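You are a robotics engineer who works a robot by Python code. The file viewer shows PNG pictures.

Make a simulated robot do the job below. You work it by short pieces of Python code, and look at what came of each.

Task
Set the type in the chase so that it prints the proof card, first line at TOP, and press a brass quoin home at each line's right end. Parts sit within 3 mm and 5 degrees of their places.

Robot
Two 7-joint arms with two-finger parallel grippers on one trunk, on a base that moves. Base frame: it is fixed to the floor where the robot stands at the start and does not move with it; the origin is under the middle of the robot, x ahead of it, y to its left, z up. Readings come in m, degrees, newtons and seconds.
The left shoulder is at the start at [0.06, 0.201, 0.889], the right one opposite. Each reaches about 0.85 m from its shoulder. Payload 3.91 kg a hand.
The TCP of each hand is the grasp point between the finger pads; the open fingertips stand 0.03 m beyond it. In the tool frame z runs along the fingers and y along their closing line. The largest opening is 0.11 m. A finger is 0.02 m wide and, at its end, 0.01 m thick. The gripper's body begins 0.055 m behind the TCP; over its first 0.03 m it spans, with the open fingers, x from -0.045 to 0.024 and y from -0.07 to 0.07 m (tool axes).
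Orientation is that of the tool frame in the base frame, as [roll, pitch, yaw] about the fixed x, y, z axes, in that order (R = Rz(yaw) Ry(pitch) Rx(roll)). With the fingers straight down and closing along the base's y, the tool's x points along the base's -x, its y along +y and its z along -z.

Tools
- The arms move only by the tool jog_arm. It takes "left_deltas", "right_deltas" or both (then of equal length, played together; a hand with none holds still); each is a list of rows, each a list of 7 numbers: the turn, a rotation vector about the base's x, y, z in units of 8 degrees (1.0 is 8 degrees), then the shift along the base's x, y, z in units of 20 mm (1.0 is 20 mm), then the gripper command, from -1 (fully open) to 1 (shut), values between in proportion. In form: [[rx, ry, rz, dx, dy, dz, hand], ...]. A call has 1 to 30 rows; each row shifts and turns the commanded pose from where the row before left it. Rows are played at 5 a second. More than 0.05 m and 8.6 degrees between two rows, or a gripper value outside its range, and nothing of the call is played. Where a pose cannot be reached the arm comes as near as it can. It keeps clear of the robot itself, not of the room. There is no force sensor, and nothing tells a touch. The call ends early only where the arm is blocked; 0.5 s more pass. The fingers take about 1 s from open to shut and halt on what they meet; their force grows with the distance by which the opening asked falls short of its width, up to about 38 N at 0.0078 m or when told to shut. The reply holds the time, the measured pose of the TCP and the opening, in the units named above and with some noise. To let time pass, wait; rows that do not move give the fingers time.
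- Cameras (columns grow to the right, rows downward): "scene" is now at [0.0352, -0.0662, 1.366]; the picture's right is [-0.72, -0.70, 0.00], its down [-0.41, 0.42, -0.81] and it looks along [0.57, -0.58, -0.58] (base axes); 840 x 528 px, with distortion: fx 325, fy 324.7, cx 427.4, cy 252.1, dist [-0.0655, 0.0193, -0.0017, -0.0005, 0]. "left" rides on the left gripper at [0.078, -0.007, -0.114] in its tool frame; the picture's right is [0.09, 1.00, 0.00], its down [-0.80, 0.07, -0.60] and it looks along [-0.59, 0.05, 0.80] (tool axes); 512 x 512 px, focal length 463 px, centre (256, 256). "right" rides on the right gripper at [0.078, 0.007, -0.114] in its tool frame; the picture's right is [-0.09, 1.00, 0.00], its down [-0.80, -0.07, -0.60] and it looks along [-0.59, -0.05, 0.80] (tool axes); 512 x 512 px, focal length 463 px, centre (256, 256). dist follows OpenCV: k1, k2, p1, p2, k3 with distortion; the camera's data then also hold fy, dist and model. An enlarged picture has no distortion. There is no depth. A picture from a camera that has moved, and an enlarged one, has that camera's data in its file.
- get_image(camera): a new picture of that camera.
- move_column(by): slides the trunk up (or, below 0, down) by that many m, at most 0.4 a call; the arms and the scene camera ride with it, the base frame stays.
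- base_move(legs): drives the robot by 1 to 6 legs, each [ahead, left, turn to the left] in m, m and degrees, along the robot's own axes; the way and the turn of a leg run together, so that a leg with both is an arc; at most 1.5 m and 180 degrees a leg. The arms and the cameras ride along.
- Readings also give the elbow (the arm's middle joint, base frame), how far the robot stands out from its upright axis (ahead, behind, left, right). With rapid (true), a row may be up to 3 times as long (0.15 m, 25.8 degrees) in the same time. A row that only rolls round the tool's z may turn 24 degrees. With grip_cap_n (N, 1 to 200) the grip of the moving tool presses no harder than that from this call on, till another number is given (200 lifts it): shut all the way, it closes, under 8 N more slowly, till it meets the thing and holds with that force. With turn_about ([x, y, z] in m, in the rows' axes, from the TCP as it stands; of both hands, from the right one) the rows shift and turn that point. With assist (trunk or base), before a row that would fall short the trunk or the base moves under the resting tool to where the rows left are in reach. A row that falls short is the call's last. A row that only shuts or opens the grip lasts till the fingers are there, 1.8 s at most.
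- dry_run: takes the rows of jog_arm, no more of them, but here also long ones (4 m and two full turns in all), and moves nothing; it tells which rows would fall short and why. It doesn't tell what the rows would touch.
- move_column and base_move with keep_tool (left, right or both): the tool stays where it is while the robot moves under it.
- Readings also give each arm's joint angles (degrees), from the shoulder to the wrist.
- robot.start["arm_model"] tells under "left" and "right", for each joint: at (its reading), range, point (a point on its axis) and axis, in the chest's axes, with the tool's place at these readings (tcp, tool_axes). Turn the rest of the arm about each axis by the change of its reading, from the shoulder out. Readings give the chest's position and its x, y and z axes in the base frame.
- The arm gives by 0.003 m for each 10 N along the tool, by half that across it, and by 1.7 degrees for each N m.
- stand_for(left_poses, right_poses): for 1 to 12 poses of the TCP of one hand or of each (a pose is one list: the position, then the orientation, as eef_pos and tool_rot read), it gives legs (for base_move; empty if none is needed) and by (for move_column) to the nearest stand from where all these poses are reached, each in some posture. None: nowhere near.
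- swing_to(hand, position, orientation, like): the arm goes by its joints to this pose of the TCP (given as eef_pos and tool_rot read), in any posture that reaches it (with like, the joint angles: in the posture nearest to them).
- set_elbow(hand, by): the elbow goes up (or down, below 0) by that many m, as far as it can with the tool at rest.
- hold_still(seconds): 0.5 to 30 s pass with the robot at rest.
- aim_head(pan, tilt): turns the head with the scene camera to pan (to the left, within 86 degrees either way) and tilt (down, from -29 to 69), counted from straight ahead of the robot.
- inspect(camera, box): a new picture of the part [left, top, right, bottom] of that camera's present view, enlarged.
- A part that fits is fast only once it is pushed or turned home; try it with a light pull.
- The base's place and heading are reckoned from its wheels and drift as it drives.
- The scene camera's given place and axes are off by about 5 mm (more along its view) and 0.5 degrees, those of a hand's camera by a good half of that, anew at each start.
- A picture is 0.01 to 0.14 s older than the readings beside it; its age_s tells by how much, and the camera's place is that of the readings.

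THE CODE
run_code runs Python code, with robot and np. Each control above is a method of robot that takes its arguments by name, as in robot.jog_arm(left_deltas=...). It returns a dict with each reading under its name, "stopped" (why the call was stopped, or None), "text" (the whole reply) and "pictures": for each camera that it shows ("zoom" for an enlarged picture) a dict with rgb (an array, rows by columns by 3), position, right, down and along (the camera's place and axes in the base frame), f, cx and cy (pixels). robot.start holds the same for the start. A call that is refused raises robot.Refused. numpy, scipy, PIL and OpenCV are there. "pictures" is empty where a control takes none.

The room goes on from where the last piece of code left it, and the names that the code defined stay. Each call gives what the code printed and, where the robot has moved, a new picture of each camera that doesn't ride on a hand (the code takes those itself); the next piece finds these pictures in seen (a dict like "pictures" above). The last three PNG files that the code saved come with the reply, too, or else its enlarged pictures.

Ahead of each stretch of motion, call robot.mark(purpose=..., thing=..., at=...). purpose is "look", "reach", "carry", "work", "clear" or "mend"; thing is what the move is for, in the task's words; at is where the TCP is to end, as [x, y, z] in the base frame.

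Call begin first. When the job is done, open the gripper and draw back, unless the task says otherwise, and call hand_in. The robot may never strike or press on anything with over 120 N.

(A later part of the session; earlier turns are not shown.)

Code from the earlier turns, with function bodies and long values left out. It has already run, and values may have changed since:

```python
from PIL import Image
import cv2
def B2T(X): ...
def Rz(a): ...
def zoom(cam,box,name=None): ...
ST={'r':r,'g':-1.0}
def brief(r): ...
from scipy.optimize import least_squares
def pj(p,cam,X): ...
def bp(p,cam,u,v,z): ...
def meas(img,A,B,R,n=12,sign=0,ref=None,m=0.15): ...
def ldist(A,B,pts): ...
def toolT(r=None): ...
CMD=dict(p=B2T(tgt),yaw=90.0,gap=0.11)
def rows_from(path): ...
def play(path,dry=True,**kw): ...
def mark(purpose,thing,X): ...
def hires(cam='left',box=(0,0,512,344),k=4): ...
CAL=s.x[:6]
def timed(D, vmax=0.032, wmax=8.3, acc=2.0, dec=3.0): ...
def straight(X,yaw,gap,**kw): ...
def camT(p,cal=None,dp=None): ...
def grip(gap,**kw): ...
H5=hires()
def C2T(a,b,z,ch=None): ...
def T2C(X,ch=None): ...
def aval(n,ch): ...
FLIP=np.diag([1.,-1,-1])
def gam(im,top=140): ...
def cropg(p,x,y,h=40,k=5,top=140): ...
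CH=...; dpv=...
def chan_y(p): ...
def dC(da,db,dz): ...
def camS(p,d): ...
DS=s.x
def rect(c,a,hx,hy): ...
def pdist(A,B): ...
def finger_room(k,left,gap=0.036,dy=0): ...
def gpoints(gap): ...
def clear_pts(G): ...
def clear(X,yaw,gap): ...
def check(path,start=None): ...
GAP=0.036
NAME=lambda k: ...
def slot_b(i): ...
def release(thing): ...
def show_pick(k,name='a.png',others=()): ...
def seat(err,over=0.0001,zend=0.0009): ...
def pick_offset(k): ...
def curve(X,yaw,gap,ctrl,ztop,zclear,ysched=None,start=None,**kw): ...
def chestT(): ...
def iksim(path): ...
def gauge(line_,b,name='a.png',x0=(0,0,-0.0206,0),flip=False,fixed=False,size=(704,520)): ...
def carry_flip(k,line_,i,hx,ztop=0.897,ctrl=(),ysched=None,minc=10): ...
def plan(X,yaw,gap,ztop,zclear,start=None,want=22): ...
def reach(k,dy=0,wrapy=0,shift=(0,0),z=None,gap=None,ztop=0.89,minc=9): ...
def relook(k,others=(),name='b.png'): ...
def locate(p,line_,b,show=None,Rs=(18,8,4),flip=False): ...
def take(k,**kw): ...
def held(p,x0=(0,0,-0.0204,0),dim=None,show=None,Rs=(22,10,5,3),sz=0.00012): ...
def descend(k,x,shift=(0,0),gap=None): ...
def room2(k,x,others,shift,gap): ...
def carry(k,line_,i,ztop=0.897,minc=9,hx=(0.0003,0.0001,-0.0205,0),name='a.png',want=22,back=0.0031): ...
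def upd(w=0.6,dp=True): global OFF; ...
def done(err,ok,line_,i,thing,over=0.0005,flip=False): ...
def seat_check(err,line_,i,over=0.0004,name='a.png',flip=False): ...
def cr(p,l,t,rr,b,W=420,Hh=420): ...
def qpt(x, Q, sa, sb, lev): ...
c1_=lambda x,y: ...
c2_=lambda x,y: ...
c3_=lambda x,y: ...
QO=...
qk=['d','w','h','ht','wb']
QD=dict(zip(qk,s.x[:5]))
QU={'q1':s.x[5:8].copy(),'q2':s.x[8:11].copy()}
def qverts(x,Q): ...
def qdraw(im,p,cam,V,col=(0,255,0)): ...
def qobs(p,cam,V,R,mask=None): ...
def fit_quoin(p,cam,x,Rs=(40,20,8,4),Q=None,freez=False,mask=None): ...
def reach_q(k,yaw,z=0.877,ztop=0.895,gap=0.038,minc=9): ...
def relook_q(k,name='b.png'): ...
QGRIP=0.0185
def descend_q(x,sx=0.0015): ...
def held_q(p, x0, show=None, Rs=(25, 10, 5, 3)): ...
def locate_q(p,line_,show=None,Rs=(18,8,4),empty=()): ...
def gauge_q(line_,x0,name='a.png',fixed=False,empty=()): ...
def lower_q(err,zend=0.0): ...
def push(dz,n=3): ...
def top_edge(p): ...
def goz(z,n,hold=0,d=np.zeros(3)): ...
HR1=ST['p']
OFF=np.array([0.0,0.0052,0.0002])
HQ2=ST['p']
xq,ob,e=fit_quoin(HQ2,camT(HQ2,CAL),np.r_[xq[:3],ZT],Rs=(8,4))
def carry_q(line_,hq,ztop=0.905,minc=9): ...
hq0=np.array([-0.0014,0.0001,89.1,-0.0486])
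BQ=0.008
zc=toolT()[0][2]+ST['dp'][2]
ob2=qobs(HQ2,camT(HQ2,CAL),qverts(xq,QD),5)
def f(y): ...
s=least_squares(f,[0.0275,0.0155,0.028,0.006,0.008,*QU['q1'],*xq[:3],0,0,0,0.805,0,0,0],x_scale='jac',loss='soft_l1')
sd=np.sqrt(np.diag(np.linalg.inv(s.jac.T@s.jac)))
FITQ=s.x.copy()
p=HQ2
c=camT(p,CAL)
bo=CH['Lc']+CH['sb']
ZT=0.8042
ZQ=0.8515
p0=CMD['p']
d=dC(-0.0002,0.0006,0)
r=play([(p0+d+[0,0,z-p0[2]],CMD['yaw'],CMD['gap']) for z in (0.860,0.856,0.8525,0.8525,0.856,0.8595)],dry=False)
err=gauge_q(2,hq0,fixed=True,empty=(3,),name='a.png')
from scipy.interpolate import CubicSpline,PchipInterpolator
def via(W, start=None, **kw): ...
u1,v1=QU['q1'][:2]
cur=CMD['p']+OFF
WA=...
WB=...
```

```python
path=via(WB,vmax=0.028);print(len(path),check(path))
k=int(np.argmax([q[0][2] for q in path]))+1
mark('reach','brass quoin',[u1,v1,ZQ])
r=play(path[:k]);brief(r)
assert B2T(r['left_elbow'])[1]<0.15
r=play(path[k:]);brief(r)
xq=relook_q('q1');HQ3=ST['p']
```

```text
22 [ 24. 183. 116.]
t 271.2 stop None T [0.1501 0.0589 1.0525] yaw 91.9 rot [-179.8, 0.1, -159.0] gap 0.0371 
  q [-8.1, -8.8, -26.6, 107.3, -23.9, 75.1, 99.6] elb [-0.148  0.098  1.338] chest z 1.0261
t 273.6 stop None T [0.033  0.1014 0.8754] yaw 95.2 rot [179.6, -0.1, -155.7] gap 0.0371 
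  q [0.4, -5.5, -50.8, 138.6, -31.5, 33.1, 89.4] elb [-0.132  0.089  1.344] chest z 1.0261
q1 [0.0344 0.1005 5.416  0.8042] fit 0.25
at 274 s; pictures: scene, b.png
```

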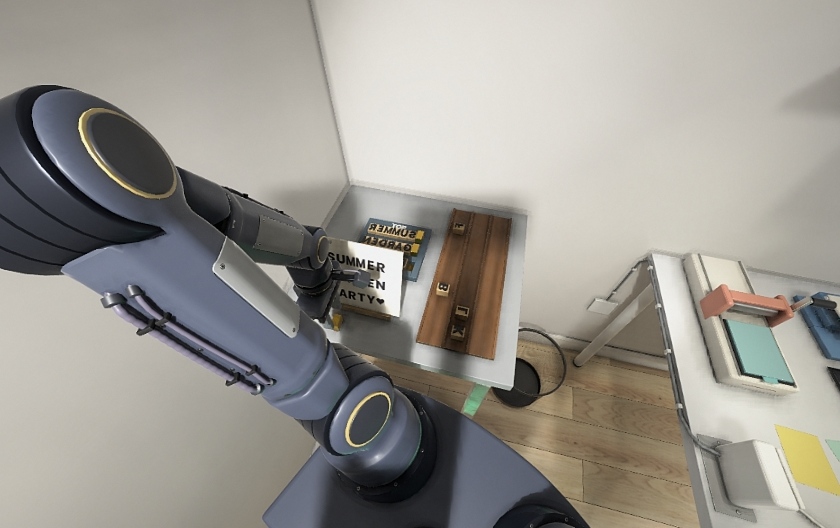

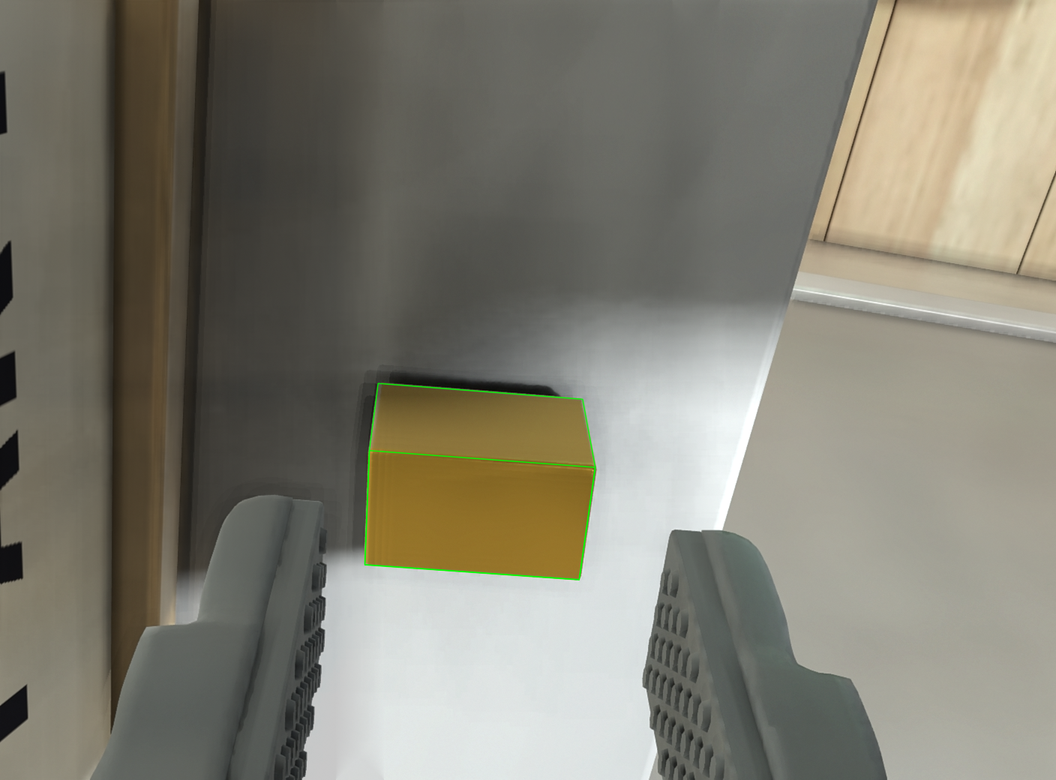

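```python
SQ6=zoom('scene',[355,205,445,285],'c.png')
ON=T2C(bp(H5,camT(H5,CAL,dpv[2]),1937.5,792,CH['zr']-0.0002))[0];print('ON',ON,aval('3n',CH))
descend_q(xq,sx=0.001);r=grip(QGRIP);print(r['left_finger_gap'])
p=hires(box=(96,0,448,260));im=p['rgb'].copy();hq,e,n=held_q(p,(-0.001,0.00015,90,ZT-toolT()[0][2]),show=im);print(hq,e,n)
Image.fromarray(im[450:1000,380:950]).save('b.png')
assert 0.0255<r['left_finger_gap']<0.0285 and abs(hq[0])<0.004
yw=90+CH['yaw'];X=C2T(-CH['pitch'],BQ-0.0012,CH['zr']+0.005)-Rz(yw+180)@np.array([hq[0],hq[1],hq[3]]);g=QGRIP
path=via([(u1,v1,0.93,95,g),(0.05,0.095,1.03,94,g),(0.14,0.05,1.075,92.5,g),(0.235,0.0,1.02,yw,g),(X[0]+0.003,X[1],0.925,yw,g),(X[0],X[1],0.895,yw,g),(*X,yw,g)],vmax=0.028)
qc=min(clear_pts(qverts([hq[0],hq[1],hq[2],hq[3]],QD)@Rz(y+180).T+P_+OFF)[0] for P_,y,_ in path)
print(len(path),check(path),'quoin to card',round(qc,3));assert check(path).min()>15 and qc>0.02
mark('carry','brass quoin to line 3',X-[0,0,0.015]);r=play(path);brief(r)
hq0=hq.copy();err=gauge_q(3,hq0,fixed=True)
```

```text
ON -0.07737077545340579 -0.06022477199448415
t 274.8 stop None T [0.0356 0.101  0.8493] yaw 95.2 rot [179.7, -0.1, -155.7] gap 0.0371 
  q [2.7, 4.3, -53.1, 139.4, -20.6, 22.9, 79.0] elb [-0.081  0.067  1.343] chest z 1.0261
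0.0271
[-0.0018  0.0004 90.2181 -0.0467] 0.4457477644602372 [10, 10, 10, 10]
23 [ 19. 218. 116.] quoin to card 0.034
t 280.8 stop None T [ 0.225  -0.0141  0.8744] yaw 91.1 rot [180.0, -0.3, -159.8] gap 0.0271 
  q [-0.7, 24.4, -26.0, 110.1, -12.1, 40.5, 98.3] elb [0.021 0.016 1.316] chest z 1.0278
  held [ -1.75   0.43  90.22 -46.66] fit 0.00 | dp [ 0.11  1.04 -0.1 ] fit 0.25 38 | a,b,z,yaw [ 1.8   7.58 15.26  0.34] tcp z 0.8743 cmd 0.8738
at 281 s; pictures: scene, c.png, b.png, a.png
```

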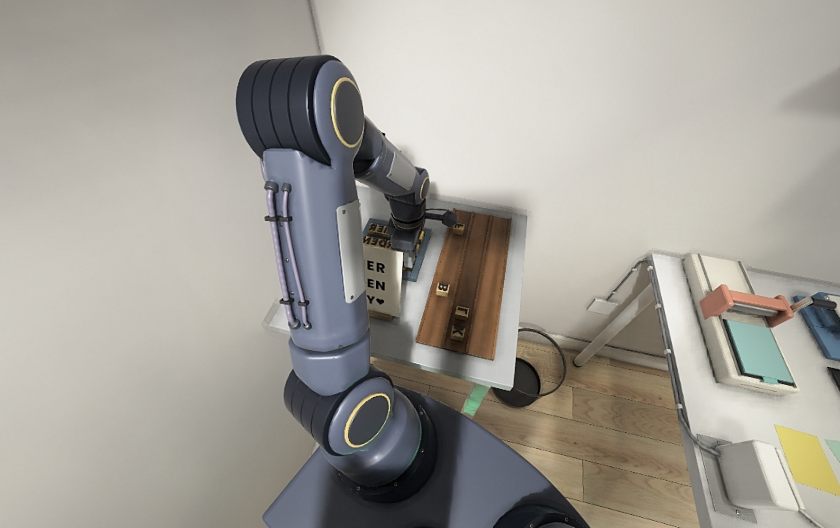

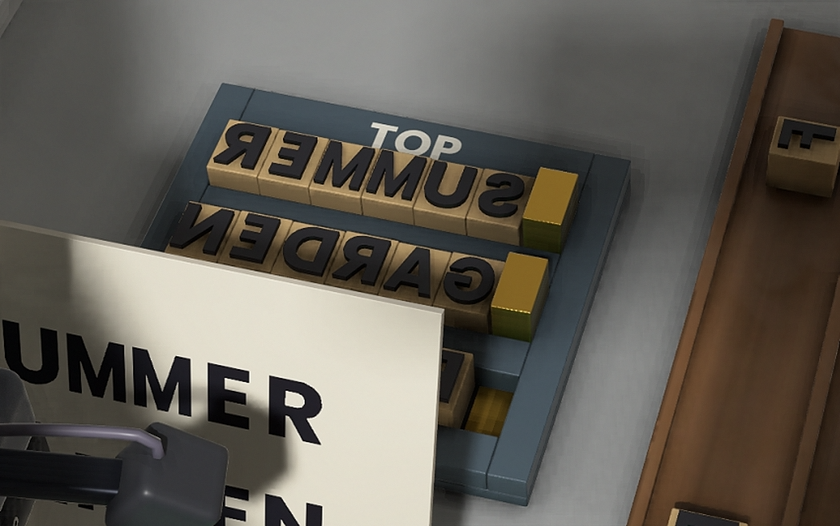

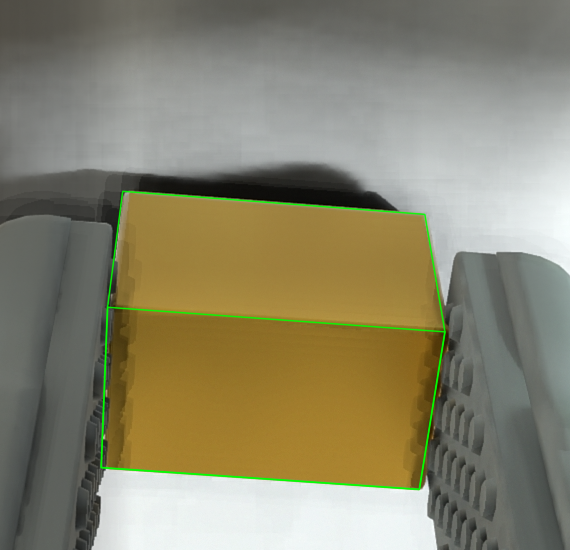

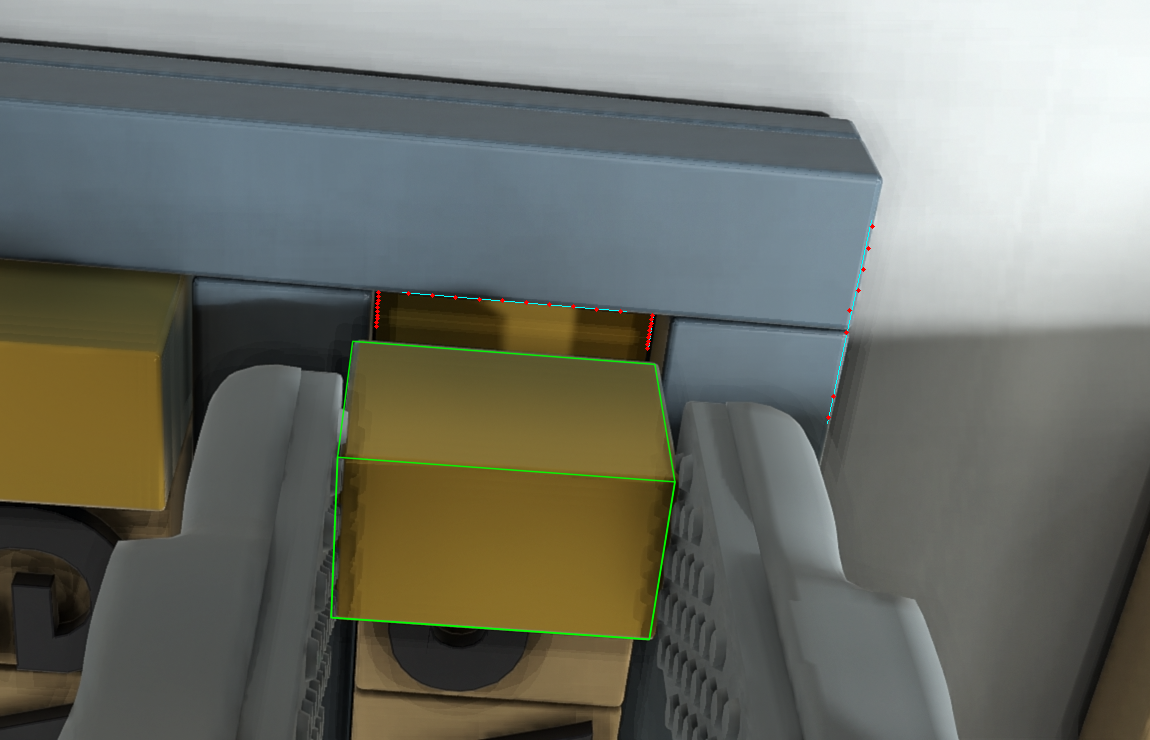

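```python
hq0[1]=0.00015;hq0[2]=90.1
err=gauge_q(3,hq0,fixed=True,name=None)
play([(CMD['p']+dC(-err[0],BQ-err[1],-0.002),CMD['yaw']-err[3],CMD['gap'])],dry=False)
err=gauge_q(3,hq0,fixed=True,name=None);assert abs(err[0])<0.0011
r=lower_q(err,zend=0.0);err=gauge_q(3,hq0,fixed=True,name=None);print('far edge px',top_edge(ST['p']));brief(r)
assert abs(err[0])<0.0012 and err[2]<0.004
zc=toolT()[0][2]+0.5*ST['dp'][2]
mark('work','press brass quoin home',toolT()[0]-[0,0,0.001])
r=goz(zc-0.009,4,1);err=gauge_q(3,hq0,fixed=True);print('far edge px',top_edge(ST['p']));brief(r)
```

```text
held [ -1.75   0.15  90.1  -46.66] fit 0.00 | dp [ 0.11  1.04 -0.09] fit 0.25 38 | a,b,z,yaw [ 1.52  7.58 15.27  0.23] tcp z 0.8743 cmd 0.8738
  held [ -1.75   0.15  90.1  -46.66] fit 0.00 | dp [ 0.38  2.03 -4.4 ] fit 0.29 37 | a,b,z,yaw [-1.27  9.43  9.26 -0.2 ] tcp z 0.8683 cmd 0.8718
Traceback (most recent call last):
  File "code98", line 5, in <module>
    err=gauge_q(3,hq0,fixed=True,name=None);assert abs(err[0])<0.0011
                                                   ^^^^^^^^^^^^^^^^^^
AssertionError
at 281 s; pictures: scene, 1367_zoom.png, 1368_zoom.png, 1369_zoom.png
```

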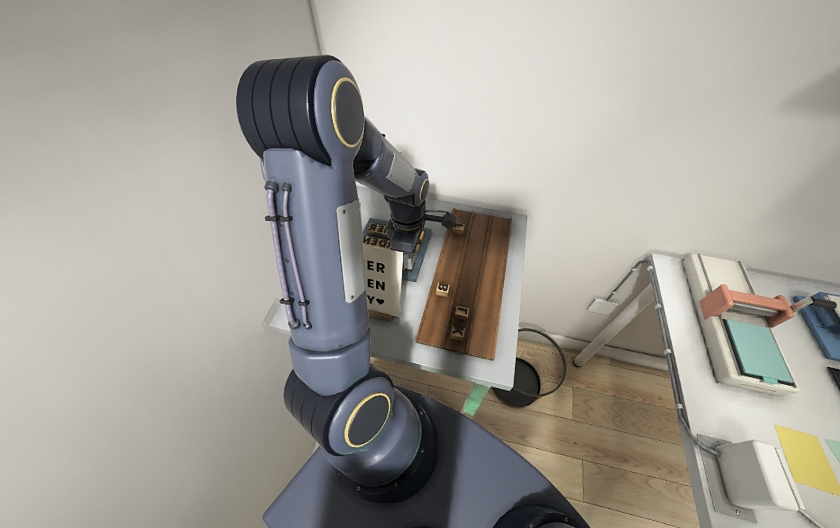

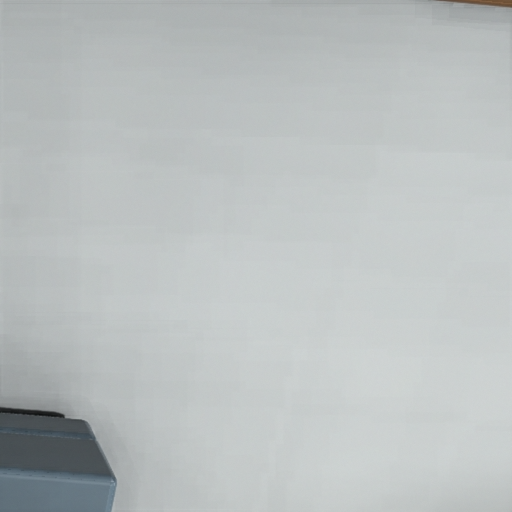

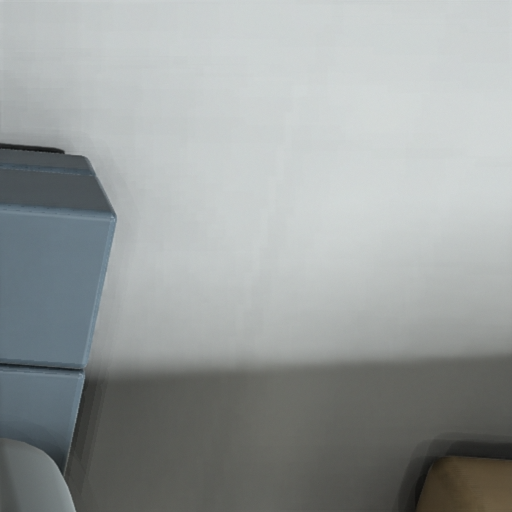

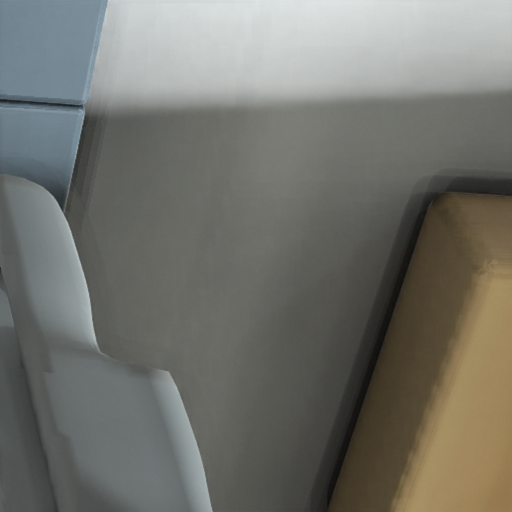

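```python
def locate_q(p,line_,show=None,Rs=(24,10,4),empty=()):
    dp=np.zeros(6);zr=CH['zr']-0.0002;zy=CH['zf']+0.0002;a0=(2-line_)*CH['pitch'];h=CH['cw']/2;S=[]
    S.append((C2T(a0+h*0.8,0,zr),C2T(a0-h*0.7,0,zr),C2T(a0,0.01,zr),'y',1))
    for sg in (1,-1): S.append((C2T(a0+sg*0.01395,0.0042,zy),C2T(a0+sg*0.01395,0.007,zy),C2T(a0,0.006,zy),'y',1))
    for R in Rs:
        cam=camT(p,CAL,dp);M=[]
        for A,B,rf,kind,w in S:
            Pp=pj(p,cam,[A,B,rf]);pts=meas(chan_y(p),Pp[0],Pp[1],R,n=10,sign=1,ref=Pp[2],m=0.03)
            if len(pts): M.append((np.array([A,B]),pts,w))
        def f(y):
            c=camT(p,CAL,y);o=[]
            for L_,pts,w in M:
                Pp=pj(p,c,L_);o.append(w*ldist(Pp[0],Pp[1],pts))
            return np.concatenate(o+[y[:3]/[0.002,0.002,0.00003],y[3:]/np.radians([0.02,0.02,0.1])])
        s=least_squares(f,dp,loss='soft_l1',f_scale=max(1.2,R/4),x_scale=[1e-3]*6);dp=s.x
    if show is not None:
        c=camT(p,CAL,dp)
        for L_,pts,w in M:
            Pp=pj(p,c,L_).astype(int);cv2.line(show,tuple(Pp[0].tolist()),tuple(Pp[1].tolist()),(0,255,255),1)
            for q in pts.astype(int): cv2.circle(show,tuple(q.tolist()),2,(255,0,0),-1)
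    return dp,float(np.median(np.abs(s.fun[:-6]))),sum(len(m[1]) for m in M)
err=gauge_q(3,hq0,fixed=True)
```

```text
held [ -1.75   0.15  90.1  -46.66] fit 0.00 | dp [0.3  0.12 0.  ] fit 0.29 11 | a,b,z,yaw [-1.39  7.51 13.66 -0.22] tcp z 0.8727 cmd 0.8718
at 281 s; pictures: a.png
```

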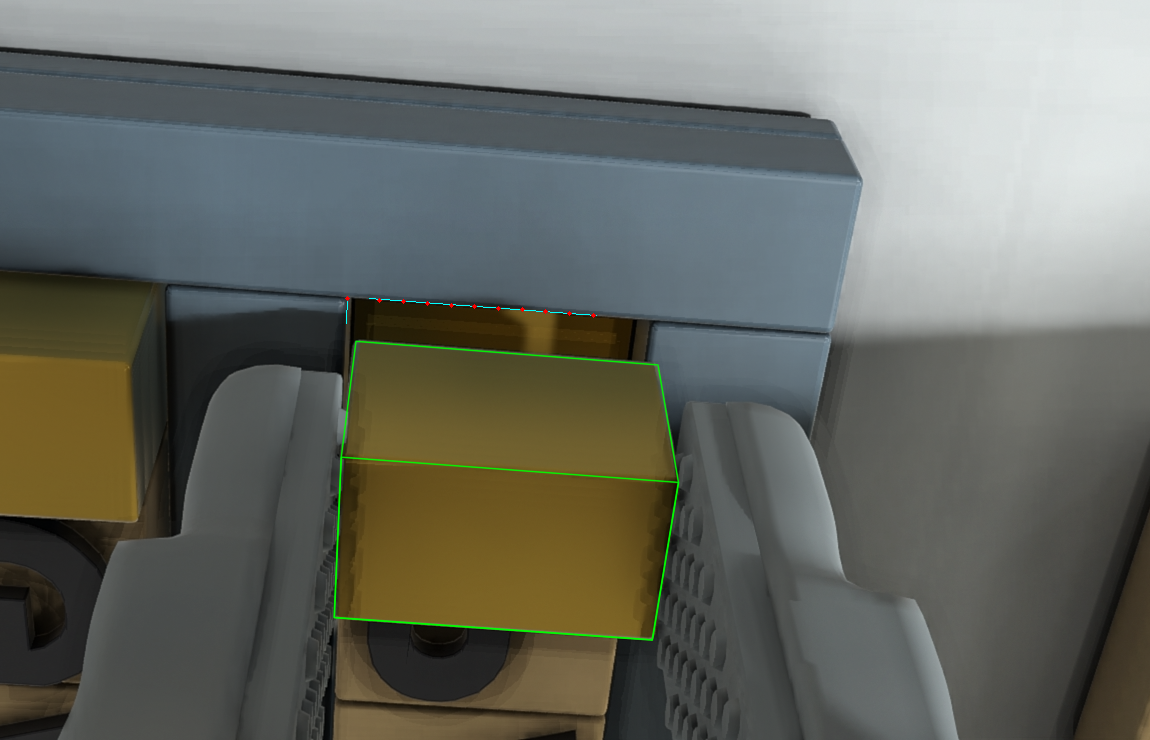

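```python
p=ST['p'];obs3=[(aval('3f',CH),496,598),(aval('3n',CH),800,621),(aval('2n',CH),317,585),(ON,980,634)]
def f(y): return np.r_[np.concatenate([pj(p,camT(p,CAL,np.r_[y,0,0,0]),C2T(a,0,CH['zr']-0.0002))[0]-[u,v] for a,u,v in obs3]),y[2]/0.001]
s=least_squares(f,np.zeros(3),x_scale=1e-3);print(s.x*1e3,s.fun.round(1))
o,Rt=toolT();c=T2C(o+s.x+Rt@FLIP@np.array([hq0[0],hq0[1],hq0[3]]));err=np.r_[c-[-CH['pitch'],0,CH['zf']],0];print(err*1e3)
assert abs(err[0])<0.0012
r=lower_q(err,zend=0.0);e=gauge_q(3,hq0,fixed=True,name=None);print('far edge px',top_edge(ST['p']));brief(r)
Image.fromarray(ST['p']['rgb'][500:1040,250:1100]).save('b.png')
assert e[2]<0.004
zc=toolT()[0][2]
mark('work','press brass quoin home',toolT()[0]-[0,0,0.001])
r=goz(zc-0.009,4,1);err=gauge_q(3,hq0,fixed=True,name=None);print('far edge px',top_edge(ST['p']));brief(r)
Image.fromarray(ST['p']['rgb'][500:1040,250:1100]).save('a.png')
```

```text
[ 1.132   0.1172 -0.181 ] [ 2.2  0.2  0.7 -0.  -1.7 -0.6 -1.2  0.4 -0.2]
[-0.5529  7.4954 13.481   0.    ]
  held [ -1.75   0.15  90.1  -46.66] fit 0.00 | dp [1.14 0.42 0.  ] fit 0.46 19 | a,b,z,yaw [ 0.29  8.88 -0.24 -0.24] tcp z 0.8588 cmd 0.8583
far edge px -0.8
t 282.8 stop None T [ 0.2227 -0.0123  0.8588] yaw 90.7 rot [179.9, -0.2, -160.2] gap 0.0271 
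  q [0.6, 26.3, -25.7, 111.0, -11.7, 37.5, 97.3] elb [0.034 0.013 1.31 ] chest z 1.0278
  held [ -1.75   0.15  90.1  -46.66] fit 0.00 | dp [0.91 0.31 0.  ] fit 0.28 18 | a,b,z,yaw [ 0.29  7.84  0.07 -0.22] tcp z 0.8591 cmd 0.8498
far edge px -0.4
t 283.8 stop None T [ 0.2229 -0.0133  0.8591] yaw 90.7 rot [-180.0, -0.1, -160.2] gap 0.0271 
  q [0.5, 26.6, -25.7, 110.8, -11.6, 37.3, 97.4] elb [0.034 0.012 1.309] chest z 1.0279
at 284 s; pictures: scene, b.png, a.png
```

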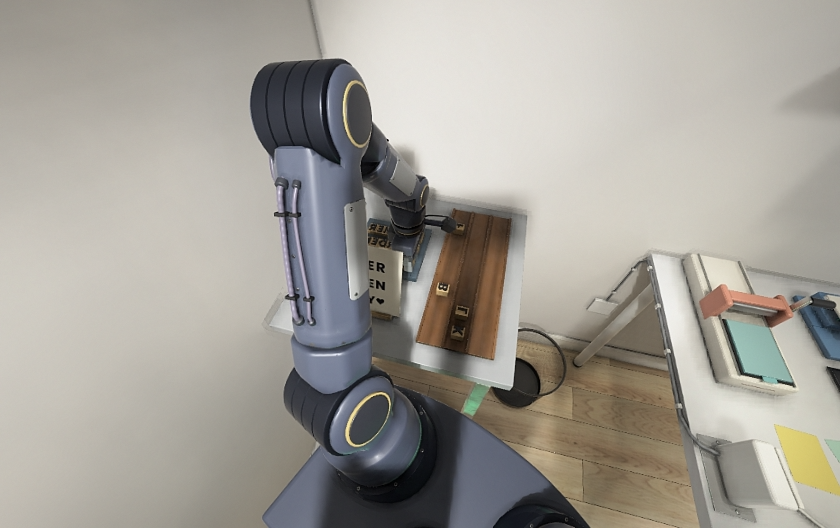

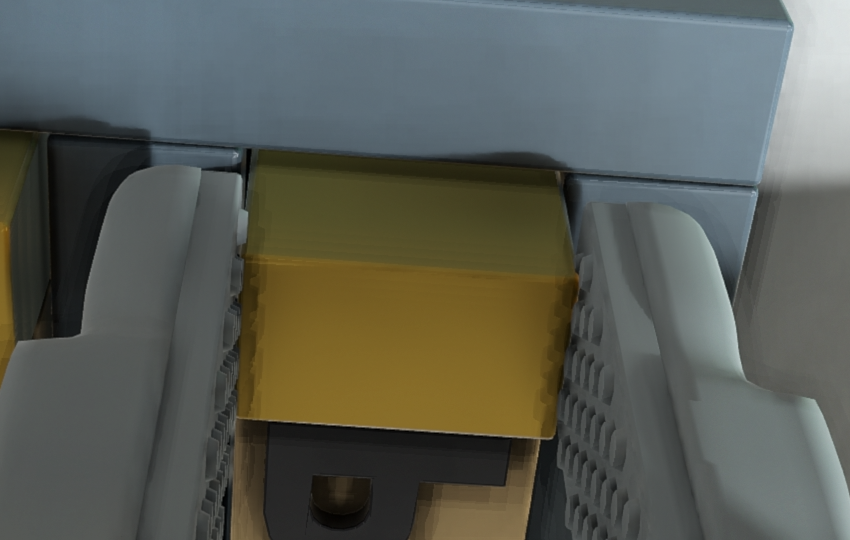

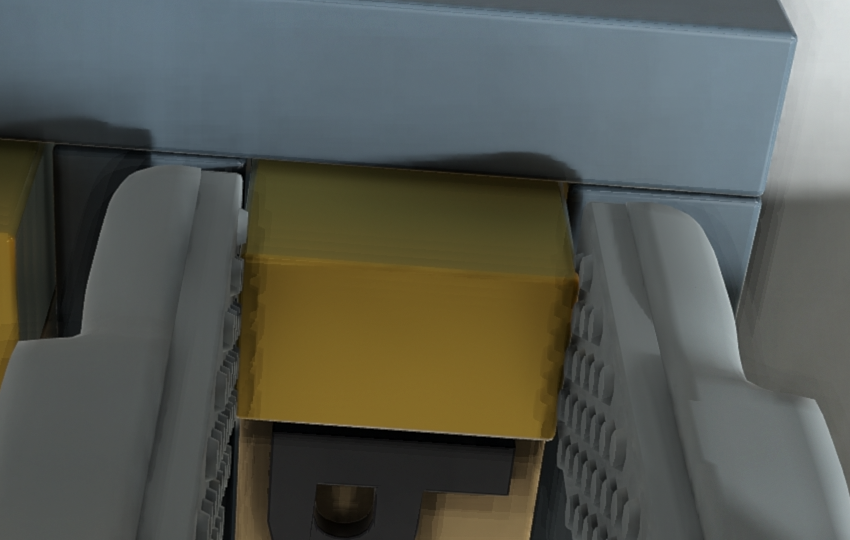

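```python
r=goz(0.8582,2);release('brass quoin');brief(ST['r'])
OFF=np.array([0.0,0.0045,0.0005]);now=toolT()[0]-CMD['p'];print(now*1e3);OFF[:2]=now[:2]+[0.0008,0.0003]
PG=0.005;yw=90+CH['yaw']
def qtop(line_,z): return C2T((2-line_)*CH['pitch'],0.0078,z)
mark('work','press brass quoin home',qtop(3,0.867))
p0=CMD['p'];X=qtop(3,0.875)-OFF
r=play([(p0+[0,0,0.007],yw,GAP),(np.r_[p0[:2],0.873],yw,GAP),(X,yw,GAP),(X,yw,PG)],dry=False);brief(r)
def look_press(line_,name):
    p=hires(box=(96,60,448,260));ST['p']=p;Image.fromarray(gam(p['rgb'],220)).resize((1056,600),Image.LANCZOS).save(name)
look_press(3,'b.png');print(T2C(toolT()[0])*1e3)
```

```text
t 285.2 stop None T [ 0.2215 -0.0137  0.8575] yaw 90.7 rot [-180.0, -0.2, -160.2] gap 0.0363 
  q [0.1, 26.3, -25.9, 111.3, -11.8, 37.2, 97.7] elb [0.033 0.011 1.311] chest z 1.0276
[-0.7288  4.6525 -0.7   ]
t 287.0 stop None T [ 0.2225 -0.0111  0.875 ] yaw 90.7 rot [-180.0, -0.2, -160.2] gap 0.0045 
  q [-0.9, 24.0, -26.4, 110.5, -12.2, 40.4, 97.7] elb [0.023 0.017 1.316] chest z 1.0276
[-47.0201   8.0374 875.    ]
at 287 s; pictures: scene, b.png
```

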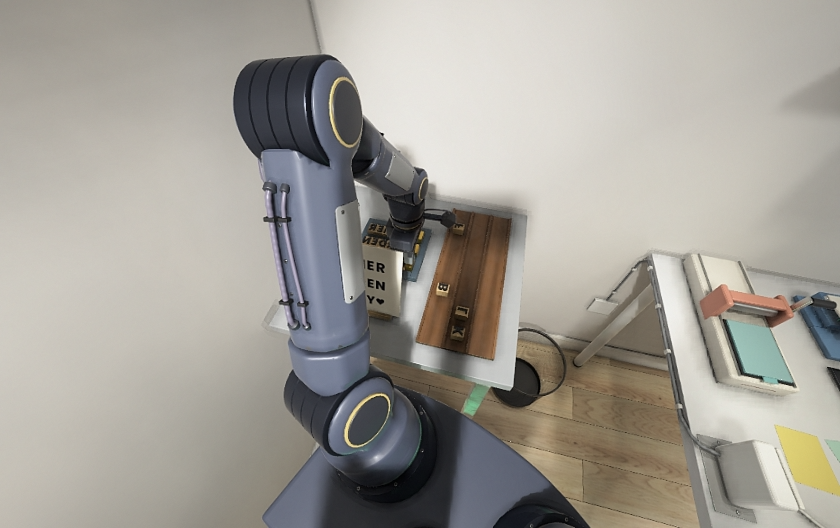

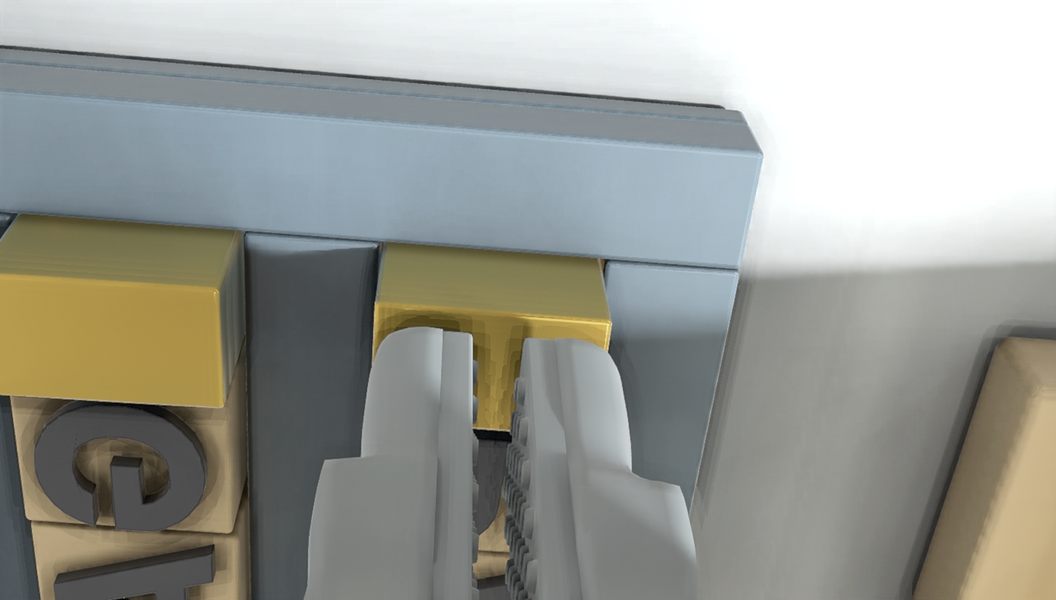

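```python
def finger_press():
    p0=CMD['p'];zs=[0.871,0.867,0.863,0.859,0.856,0.8535,0.8535]
    return play([(np.r_[p0[:2],z-OFF[2]],yw,PG) for z in zs],dry=False)
r=finger_press();brief(r);look_press(3,'a.png');print(T2C(toolT()[0])*1e3)
```

```text
t 288.5 stop None T [ 0.2234 -0.011   0.8672] yaw 90.7 rot [-179.8, 0.1, -160.2] gap 0.0045 
  q [0.1, 25.7, -26.2, 110.5, -11.6, 38.6, 97.0] elb [0.028 0.013 1.313] chest z 1.028
[-46.1314   8.138  867.2   ]
at 289 s; pictures: scene, a.png
```

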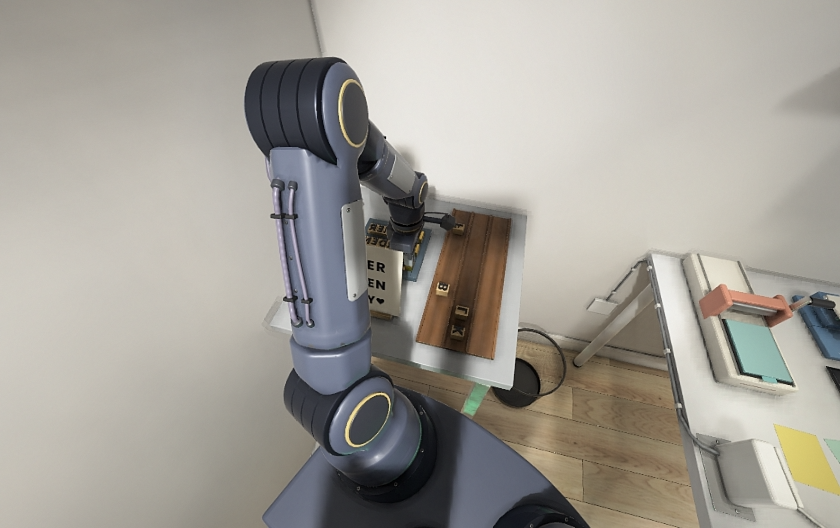

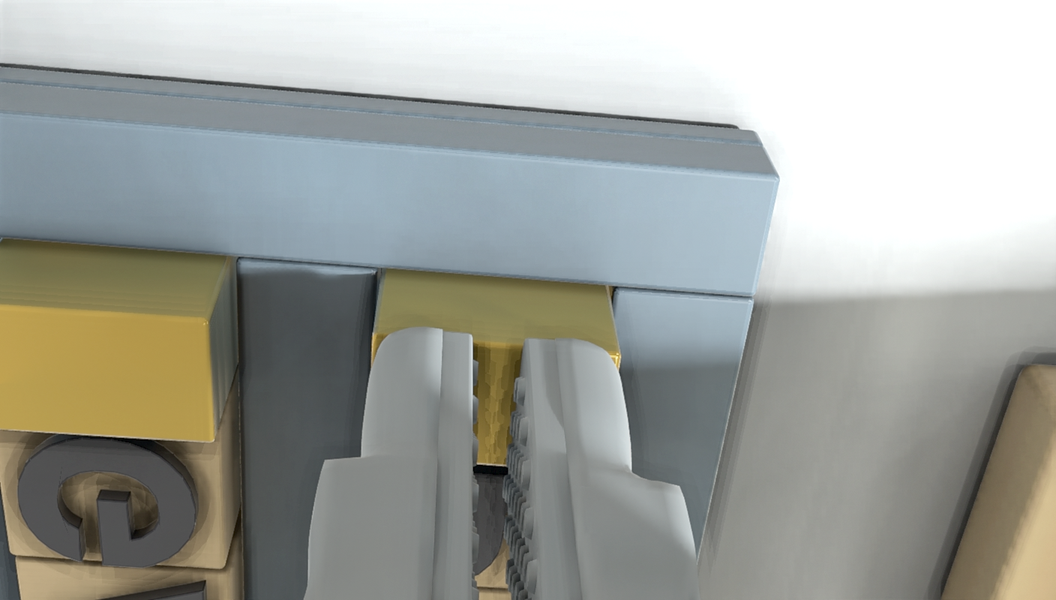

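```python
for ln in (2,1):
    p0=CMD['p'];X=qtop(ln,0.876)-OFF+dC(-0.0005,0,0)
    mark('work','press brass quoin home',qtop(ln,0.867))
    path=[(np.r_[p0[:2],0.863],yw,PG),(np.r_[p0[:2],0.874],yw,PG),(np.r_[p0[:2]*0.75+X[:2]*0.25,0.880],yw,PG),(np.r_[p0[:2]*0.25+X[:2]*0.75,0.881],yw,PG),(X,yw,PG)]
    path+=[(np.r_[X[:2],z-OFF[2]],yw,PG) for z in (0.871,0.867,0.863,0.859,0.856,0.8535,0.8535)]
    r=play(path,dry=False);print(ln,T2C(toolT()[0])*1e3,r['stopped'])
p0=CMD['p'];XE=np.array([0.27,-0.02,1.0])
mark('clear','chase',XE)
path=[(np.r_[p0[:2],0.863],yw,PG),(np.r_[p0[:2],0.876],yw,PG)]
path+=straight(XE-OFF,yw,0.11,vmax=0.025)[:0]+timed([np.r_[p0[:2],0.876,yw,PG],np.r_[p0[:2],0.895,yw,0.02],np.r_[XE-OFF,yw,0.11]],vmax=0.025,acc=0.5)
print(check(path));assert check(path).min()>15
r=play(path+[path[-1]]);brief(r)
HF=hires();Image.fromarray(HF['rgb']).resize((1536,1032),Image.LANCZOS).save('a.png')
```

```text
2 [ -1.2939   8.4433 865.7   ] None
1 [ 44.8741   7.729  865.9   ] None
[ 55. 137. 232.]
t 295.8 stop None T [ 0.2686 -0.0197  0.9998] yaw 91.0 rot [-179.9, 0.1, -159.9] gap 0.1078 
  q [-6.3, 17.8, -24.8, 92.5, -13.1, 65.6, 99.8] elb [-0.011  0.025  1.334] chest z 1.0269
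at 296 s; pictures: scene, a.png
```

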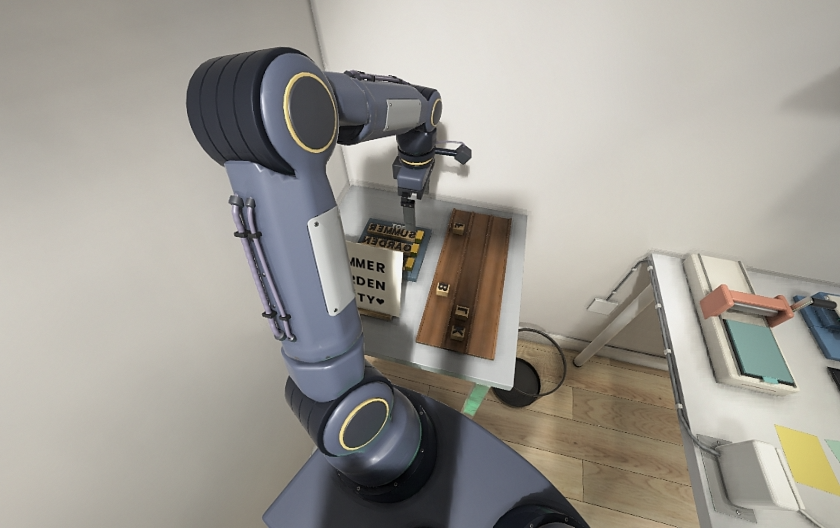

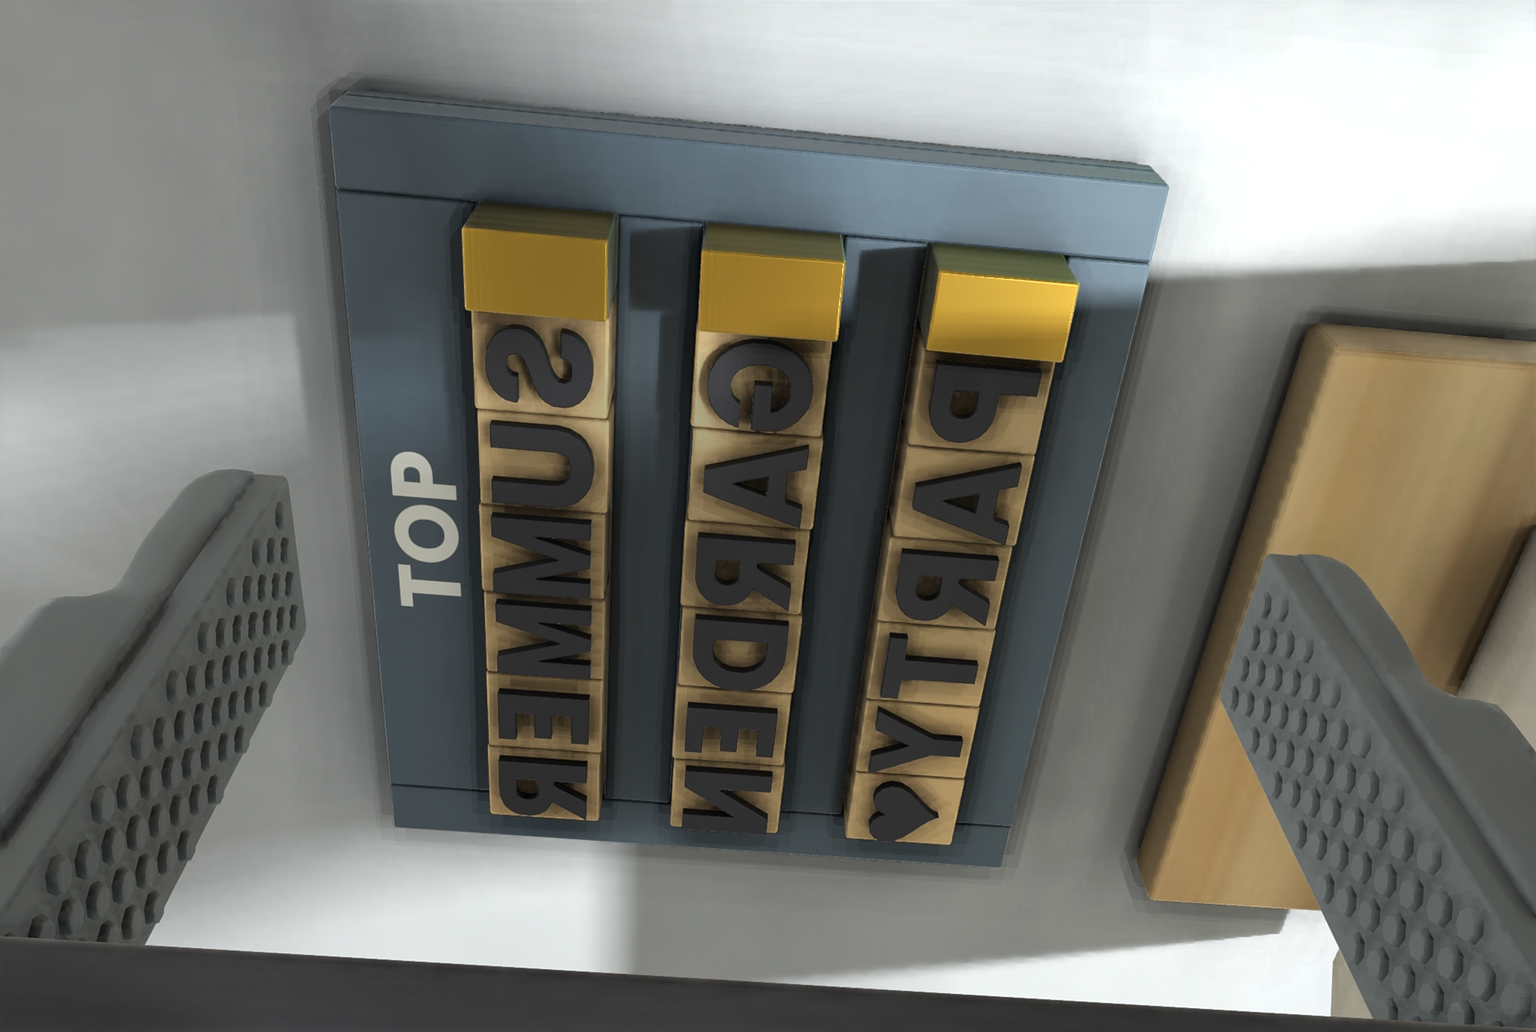

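```python
k_=4/3;ob=[(aval('of',CH),0,337*k_,189*k_),(ON,0,1149*k_,262*k_),(aval('of',CH),CH['Lc'],392*k_,785*k_),(ON,CH['Lc'],1010*k_,827*k_)]
def f(y): return np.r_[np.concatenate([pj(HF,camT(HF,CAL,y),C2T(a,b,CH['zr']-0.0002))[0]-[u,v] for a,b,u,v in ob]),y[:3]/0.002,y[3:]/0.002]
s=least_squares(f,np.zeros(6),x_scale=1e-3);print((s.x[:3]*1e3).round(2),s.fun[:8].round(1));cF=camT(HF,CAL,s.x)
res=0.0002;bb,aa=np.meshgrid(np.arange(-0.02,0.17,res),np.arange(0.09,-0.08,-res))
R_=Rz(CH['yaw']);Xg=np.array([CH['u0'],CH['v0'],CH['zf']+0.020])+aa[...,None]*R_[:,0]+bb[...,None]*R_[:,1]
Pp=pj(HF,cF,Xg.reshape(-1,3)).reshape(*aa.shape,2).astype(np.float32)-.5
im=cv2.remap(gam(HF['rgb'],230),Pp[...,0],Pp[...,1],cv2.INTER_CUBIC)
for i in range(7):
    x=int((CH['Lc']-0.02195*i+0.02)/res)
    for ln in (1,2,3):
        y=int((0.09-(2-ln)*CH['pitch']-0.0145)/res);cv2.line(im,(x,y-14),(x,y),(255,0,0),2)
Image.fromarray(im).save('a.png')
for ln,cs in {1:[(462,228),(608,240),(606,319),(466,309)],2:[(701,250),(843,263),(837,341),(699,330)],3:[(936,272),(1078,284),(1062,361),(926,350)]}.items():
    Pq=np.array([T2C(bp(HF,cF,u*k_,v*k_,CH['zf']+0.0278)) for u,v in cs]);e=(Pq[0]+Pq[3]-Pq[1]-Pq[2])/2
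    print('quoin',ln,'a %.1f b %.1f mm, turn %.1f deg, length %.1f'%((Pq[:,0].mean()-(2-ln)*CH['pitch'])*1e3,Pq[:,1].mean()*1e3,np.degrees(np.arctan2(e[1],e[0])),np.linalg.norm(e)*1e3))
zoom('scene',[340,195,540,365],'b.png');
```

```text
[ 1.39 -0.06  0.09] [ 0.1 -0.4 -0.2 -0.1  0.3  0.4 -0.2  0.2]
quoin 1 a -0.0 b 7.8 mm, turn 0.6 deg, length 27.6
quoin 2 a 0.2 b 8.1 mm, turn 0.1 deg, length 27.5
quoin 3 a 0.3 b 8.2 mm, turn 0.3 deg, length 27.8
at 296 s; pictures: a.png, b.png
```

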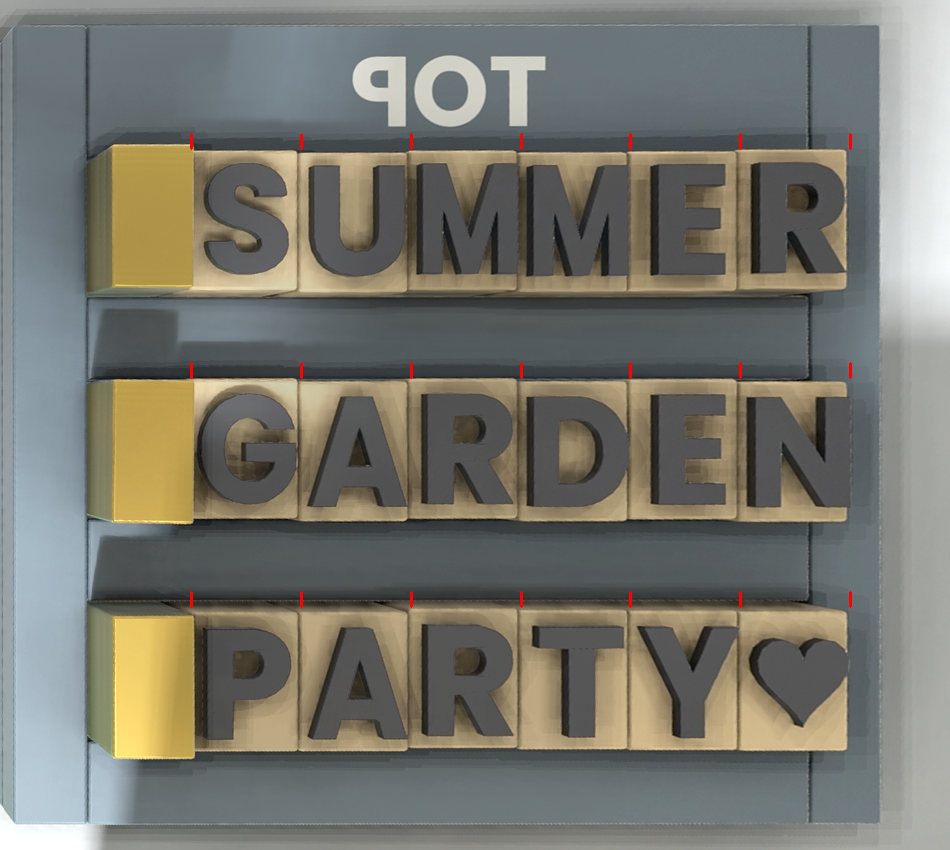

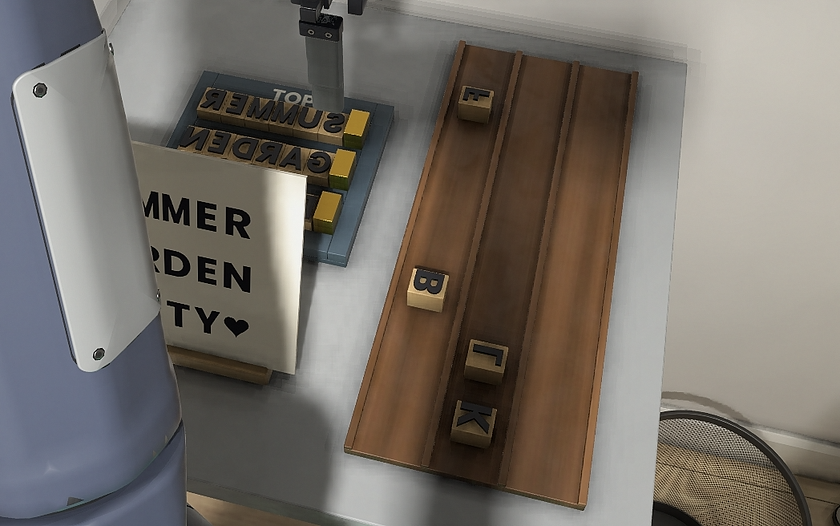

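Request:
hand_in()

```text
Handed in.
```

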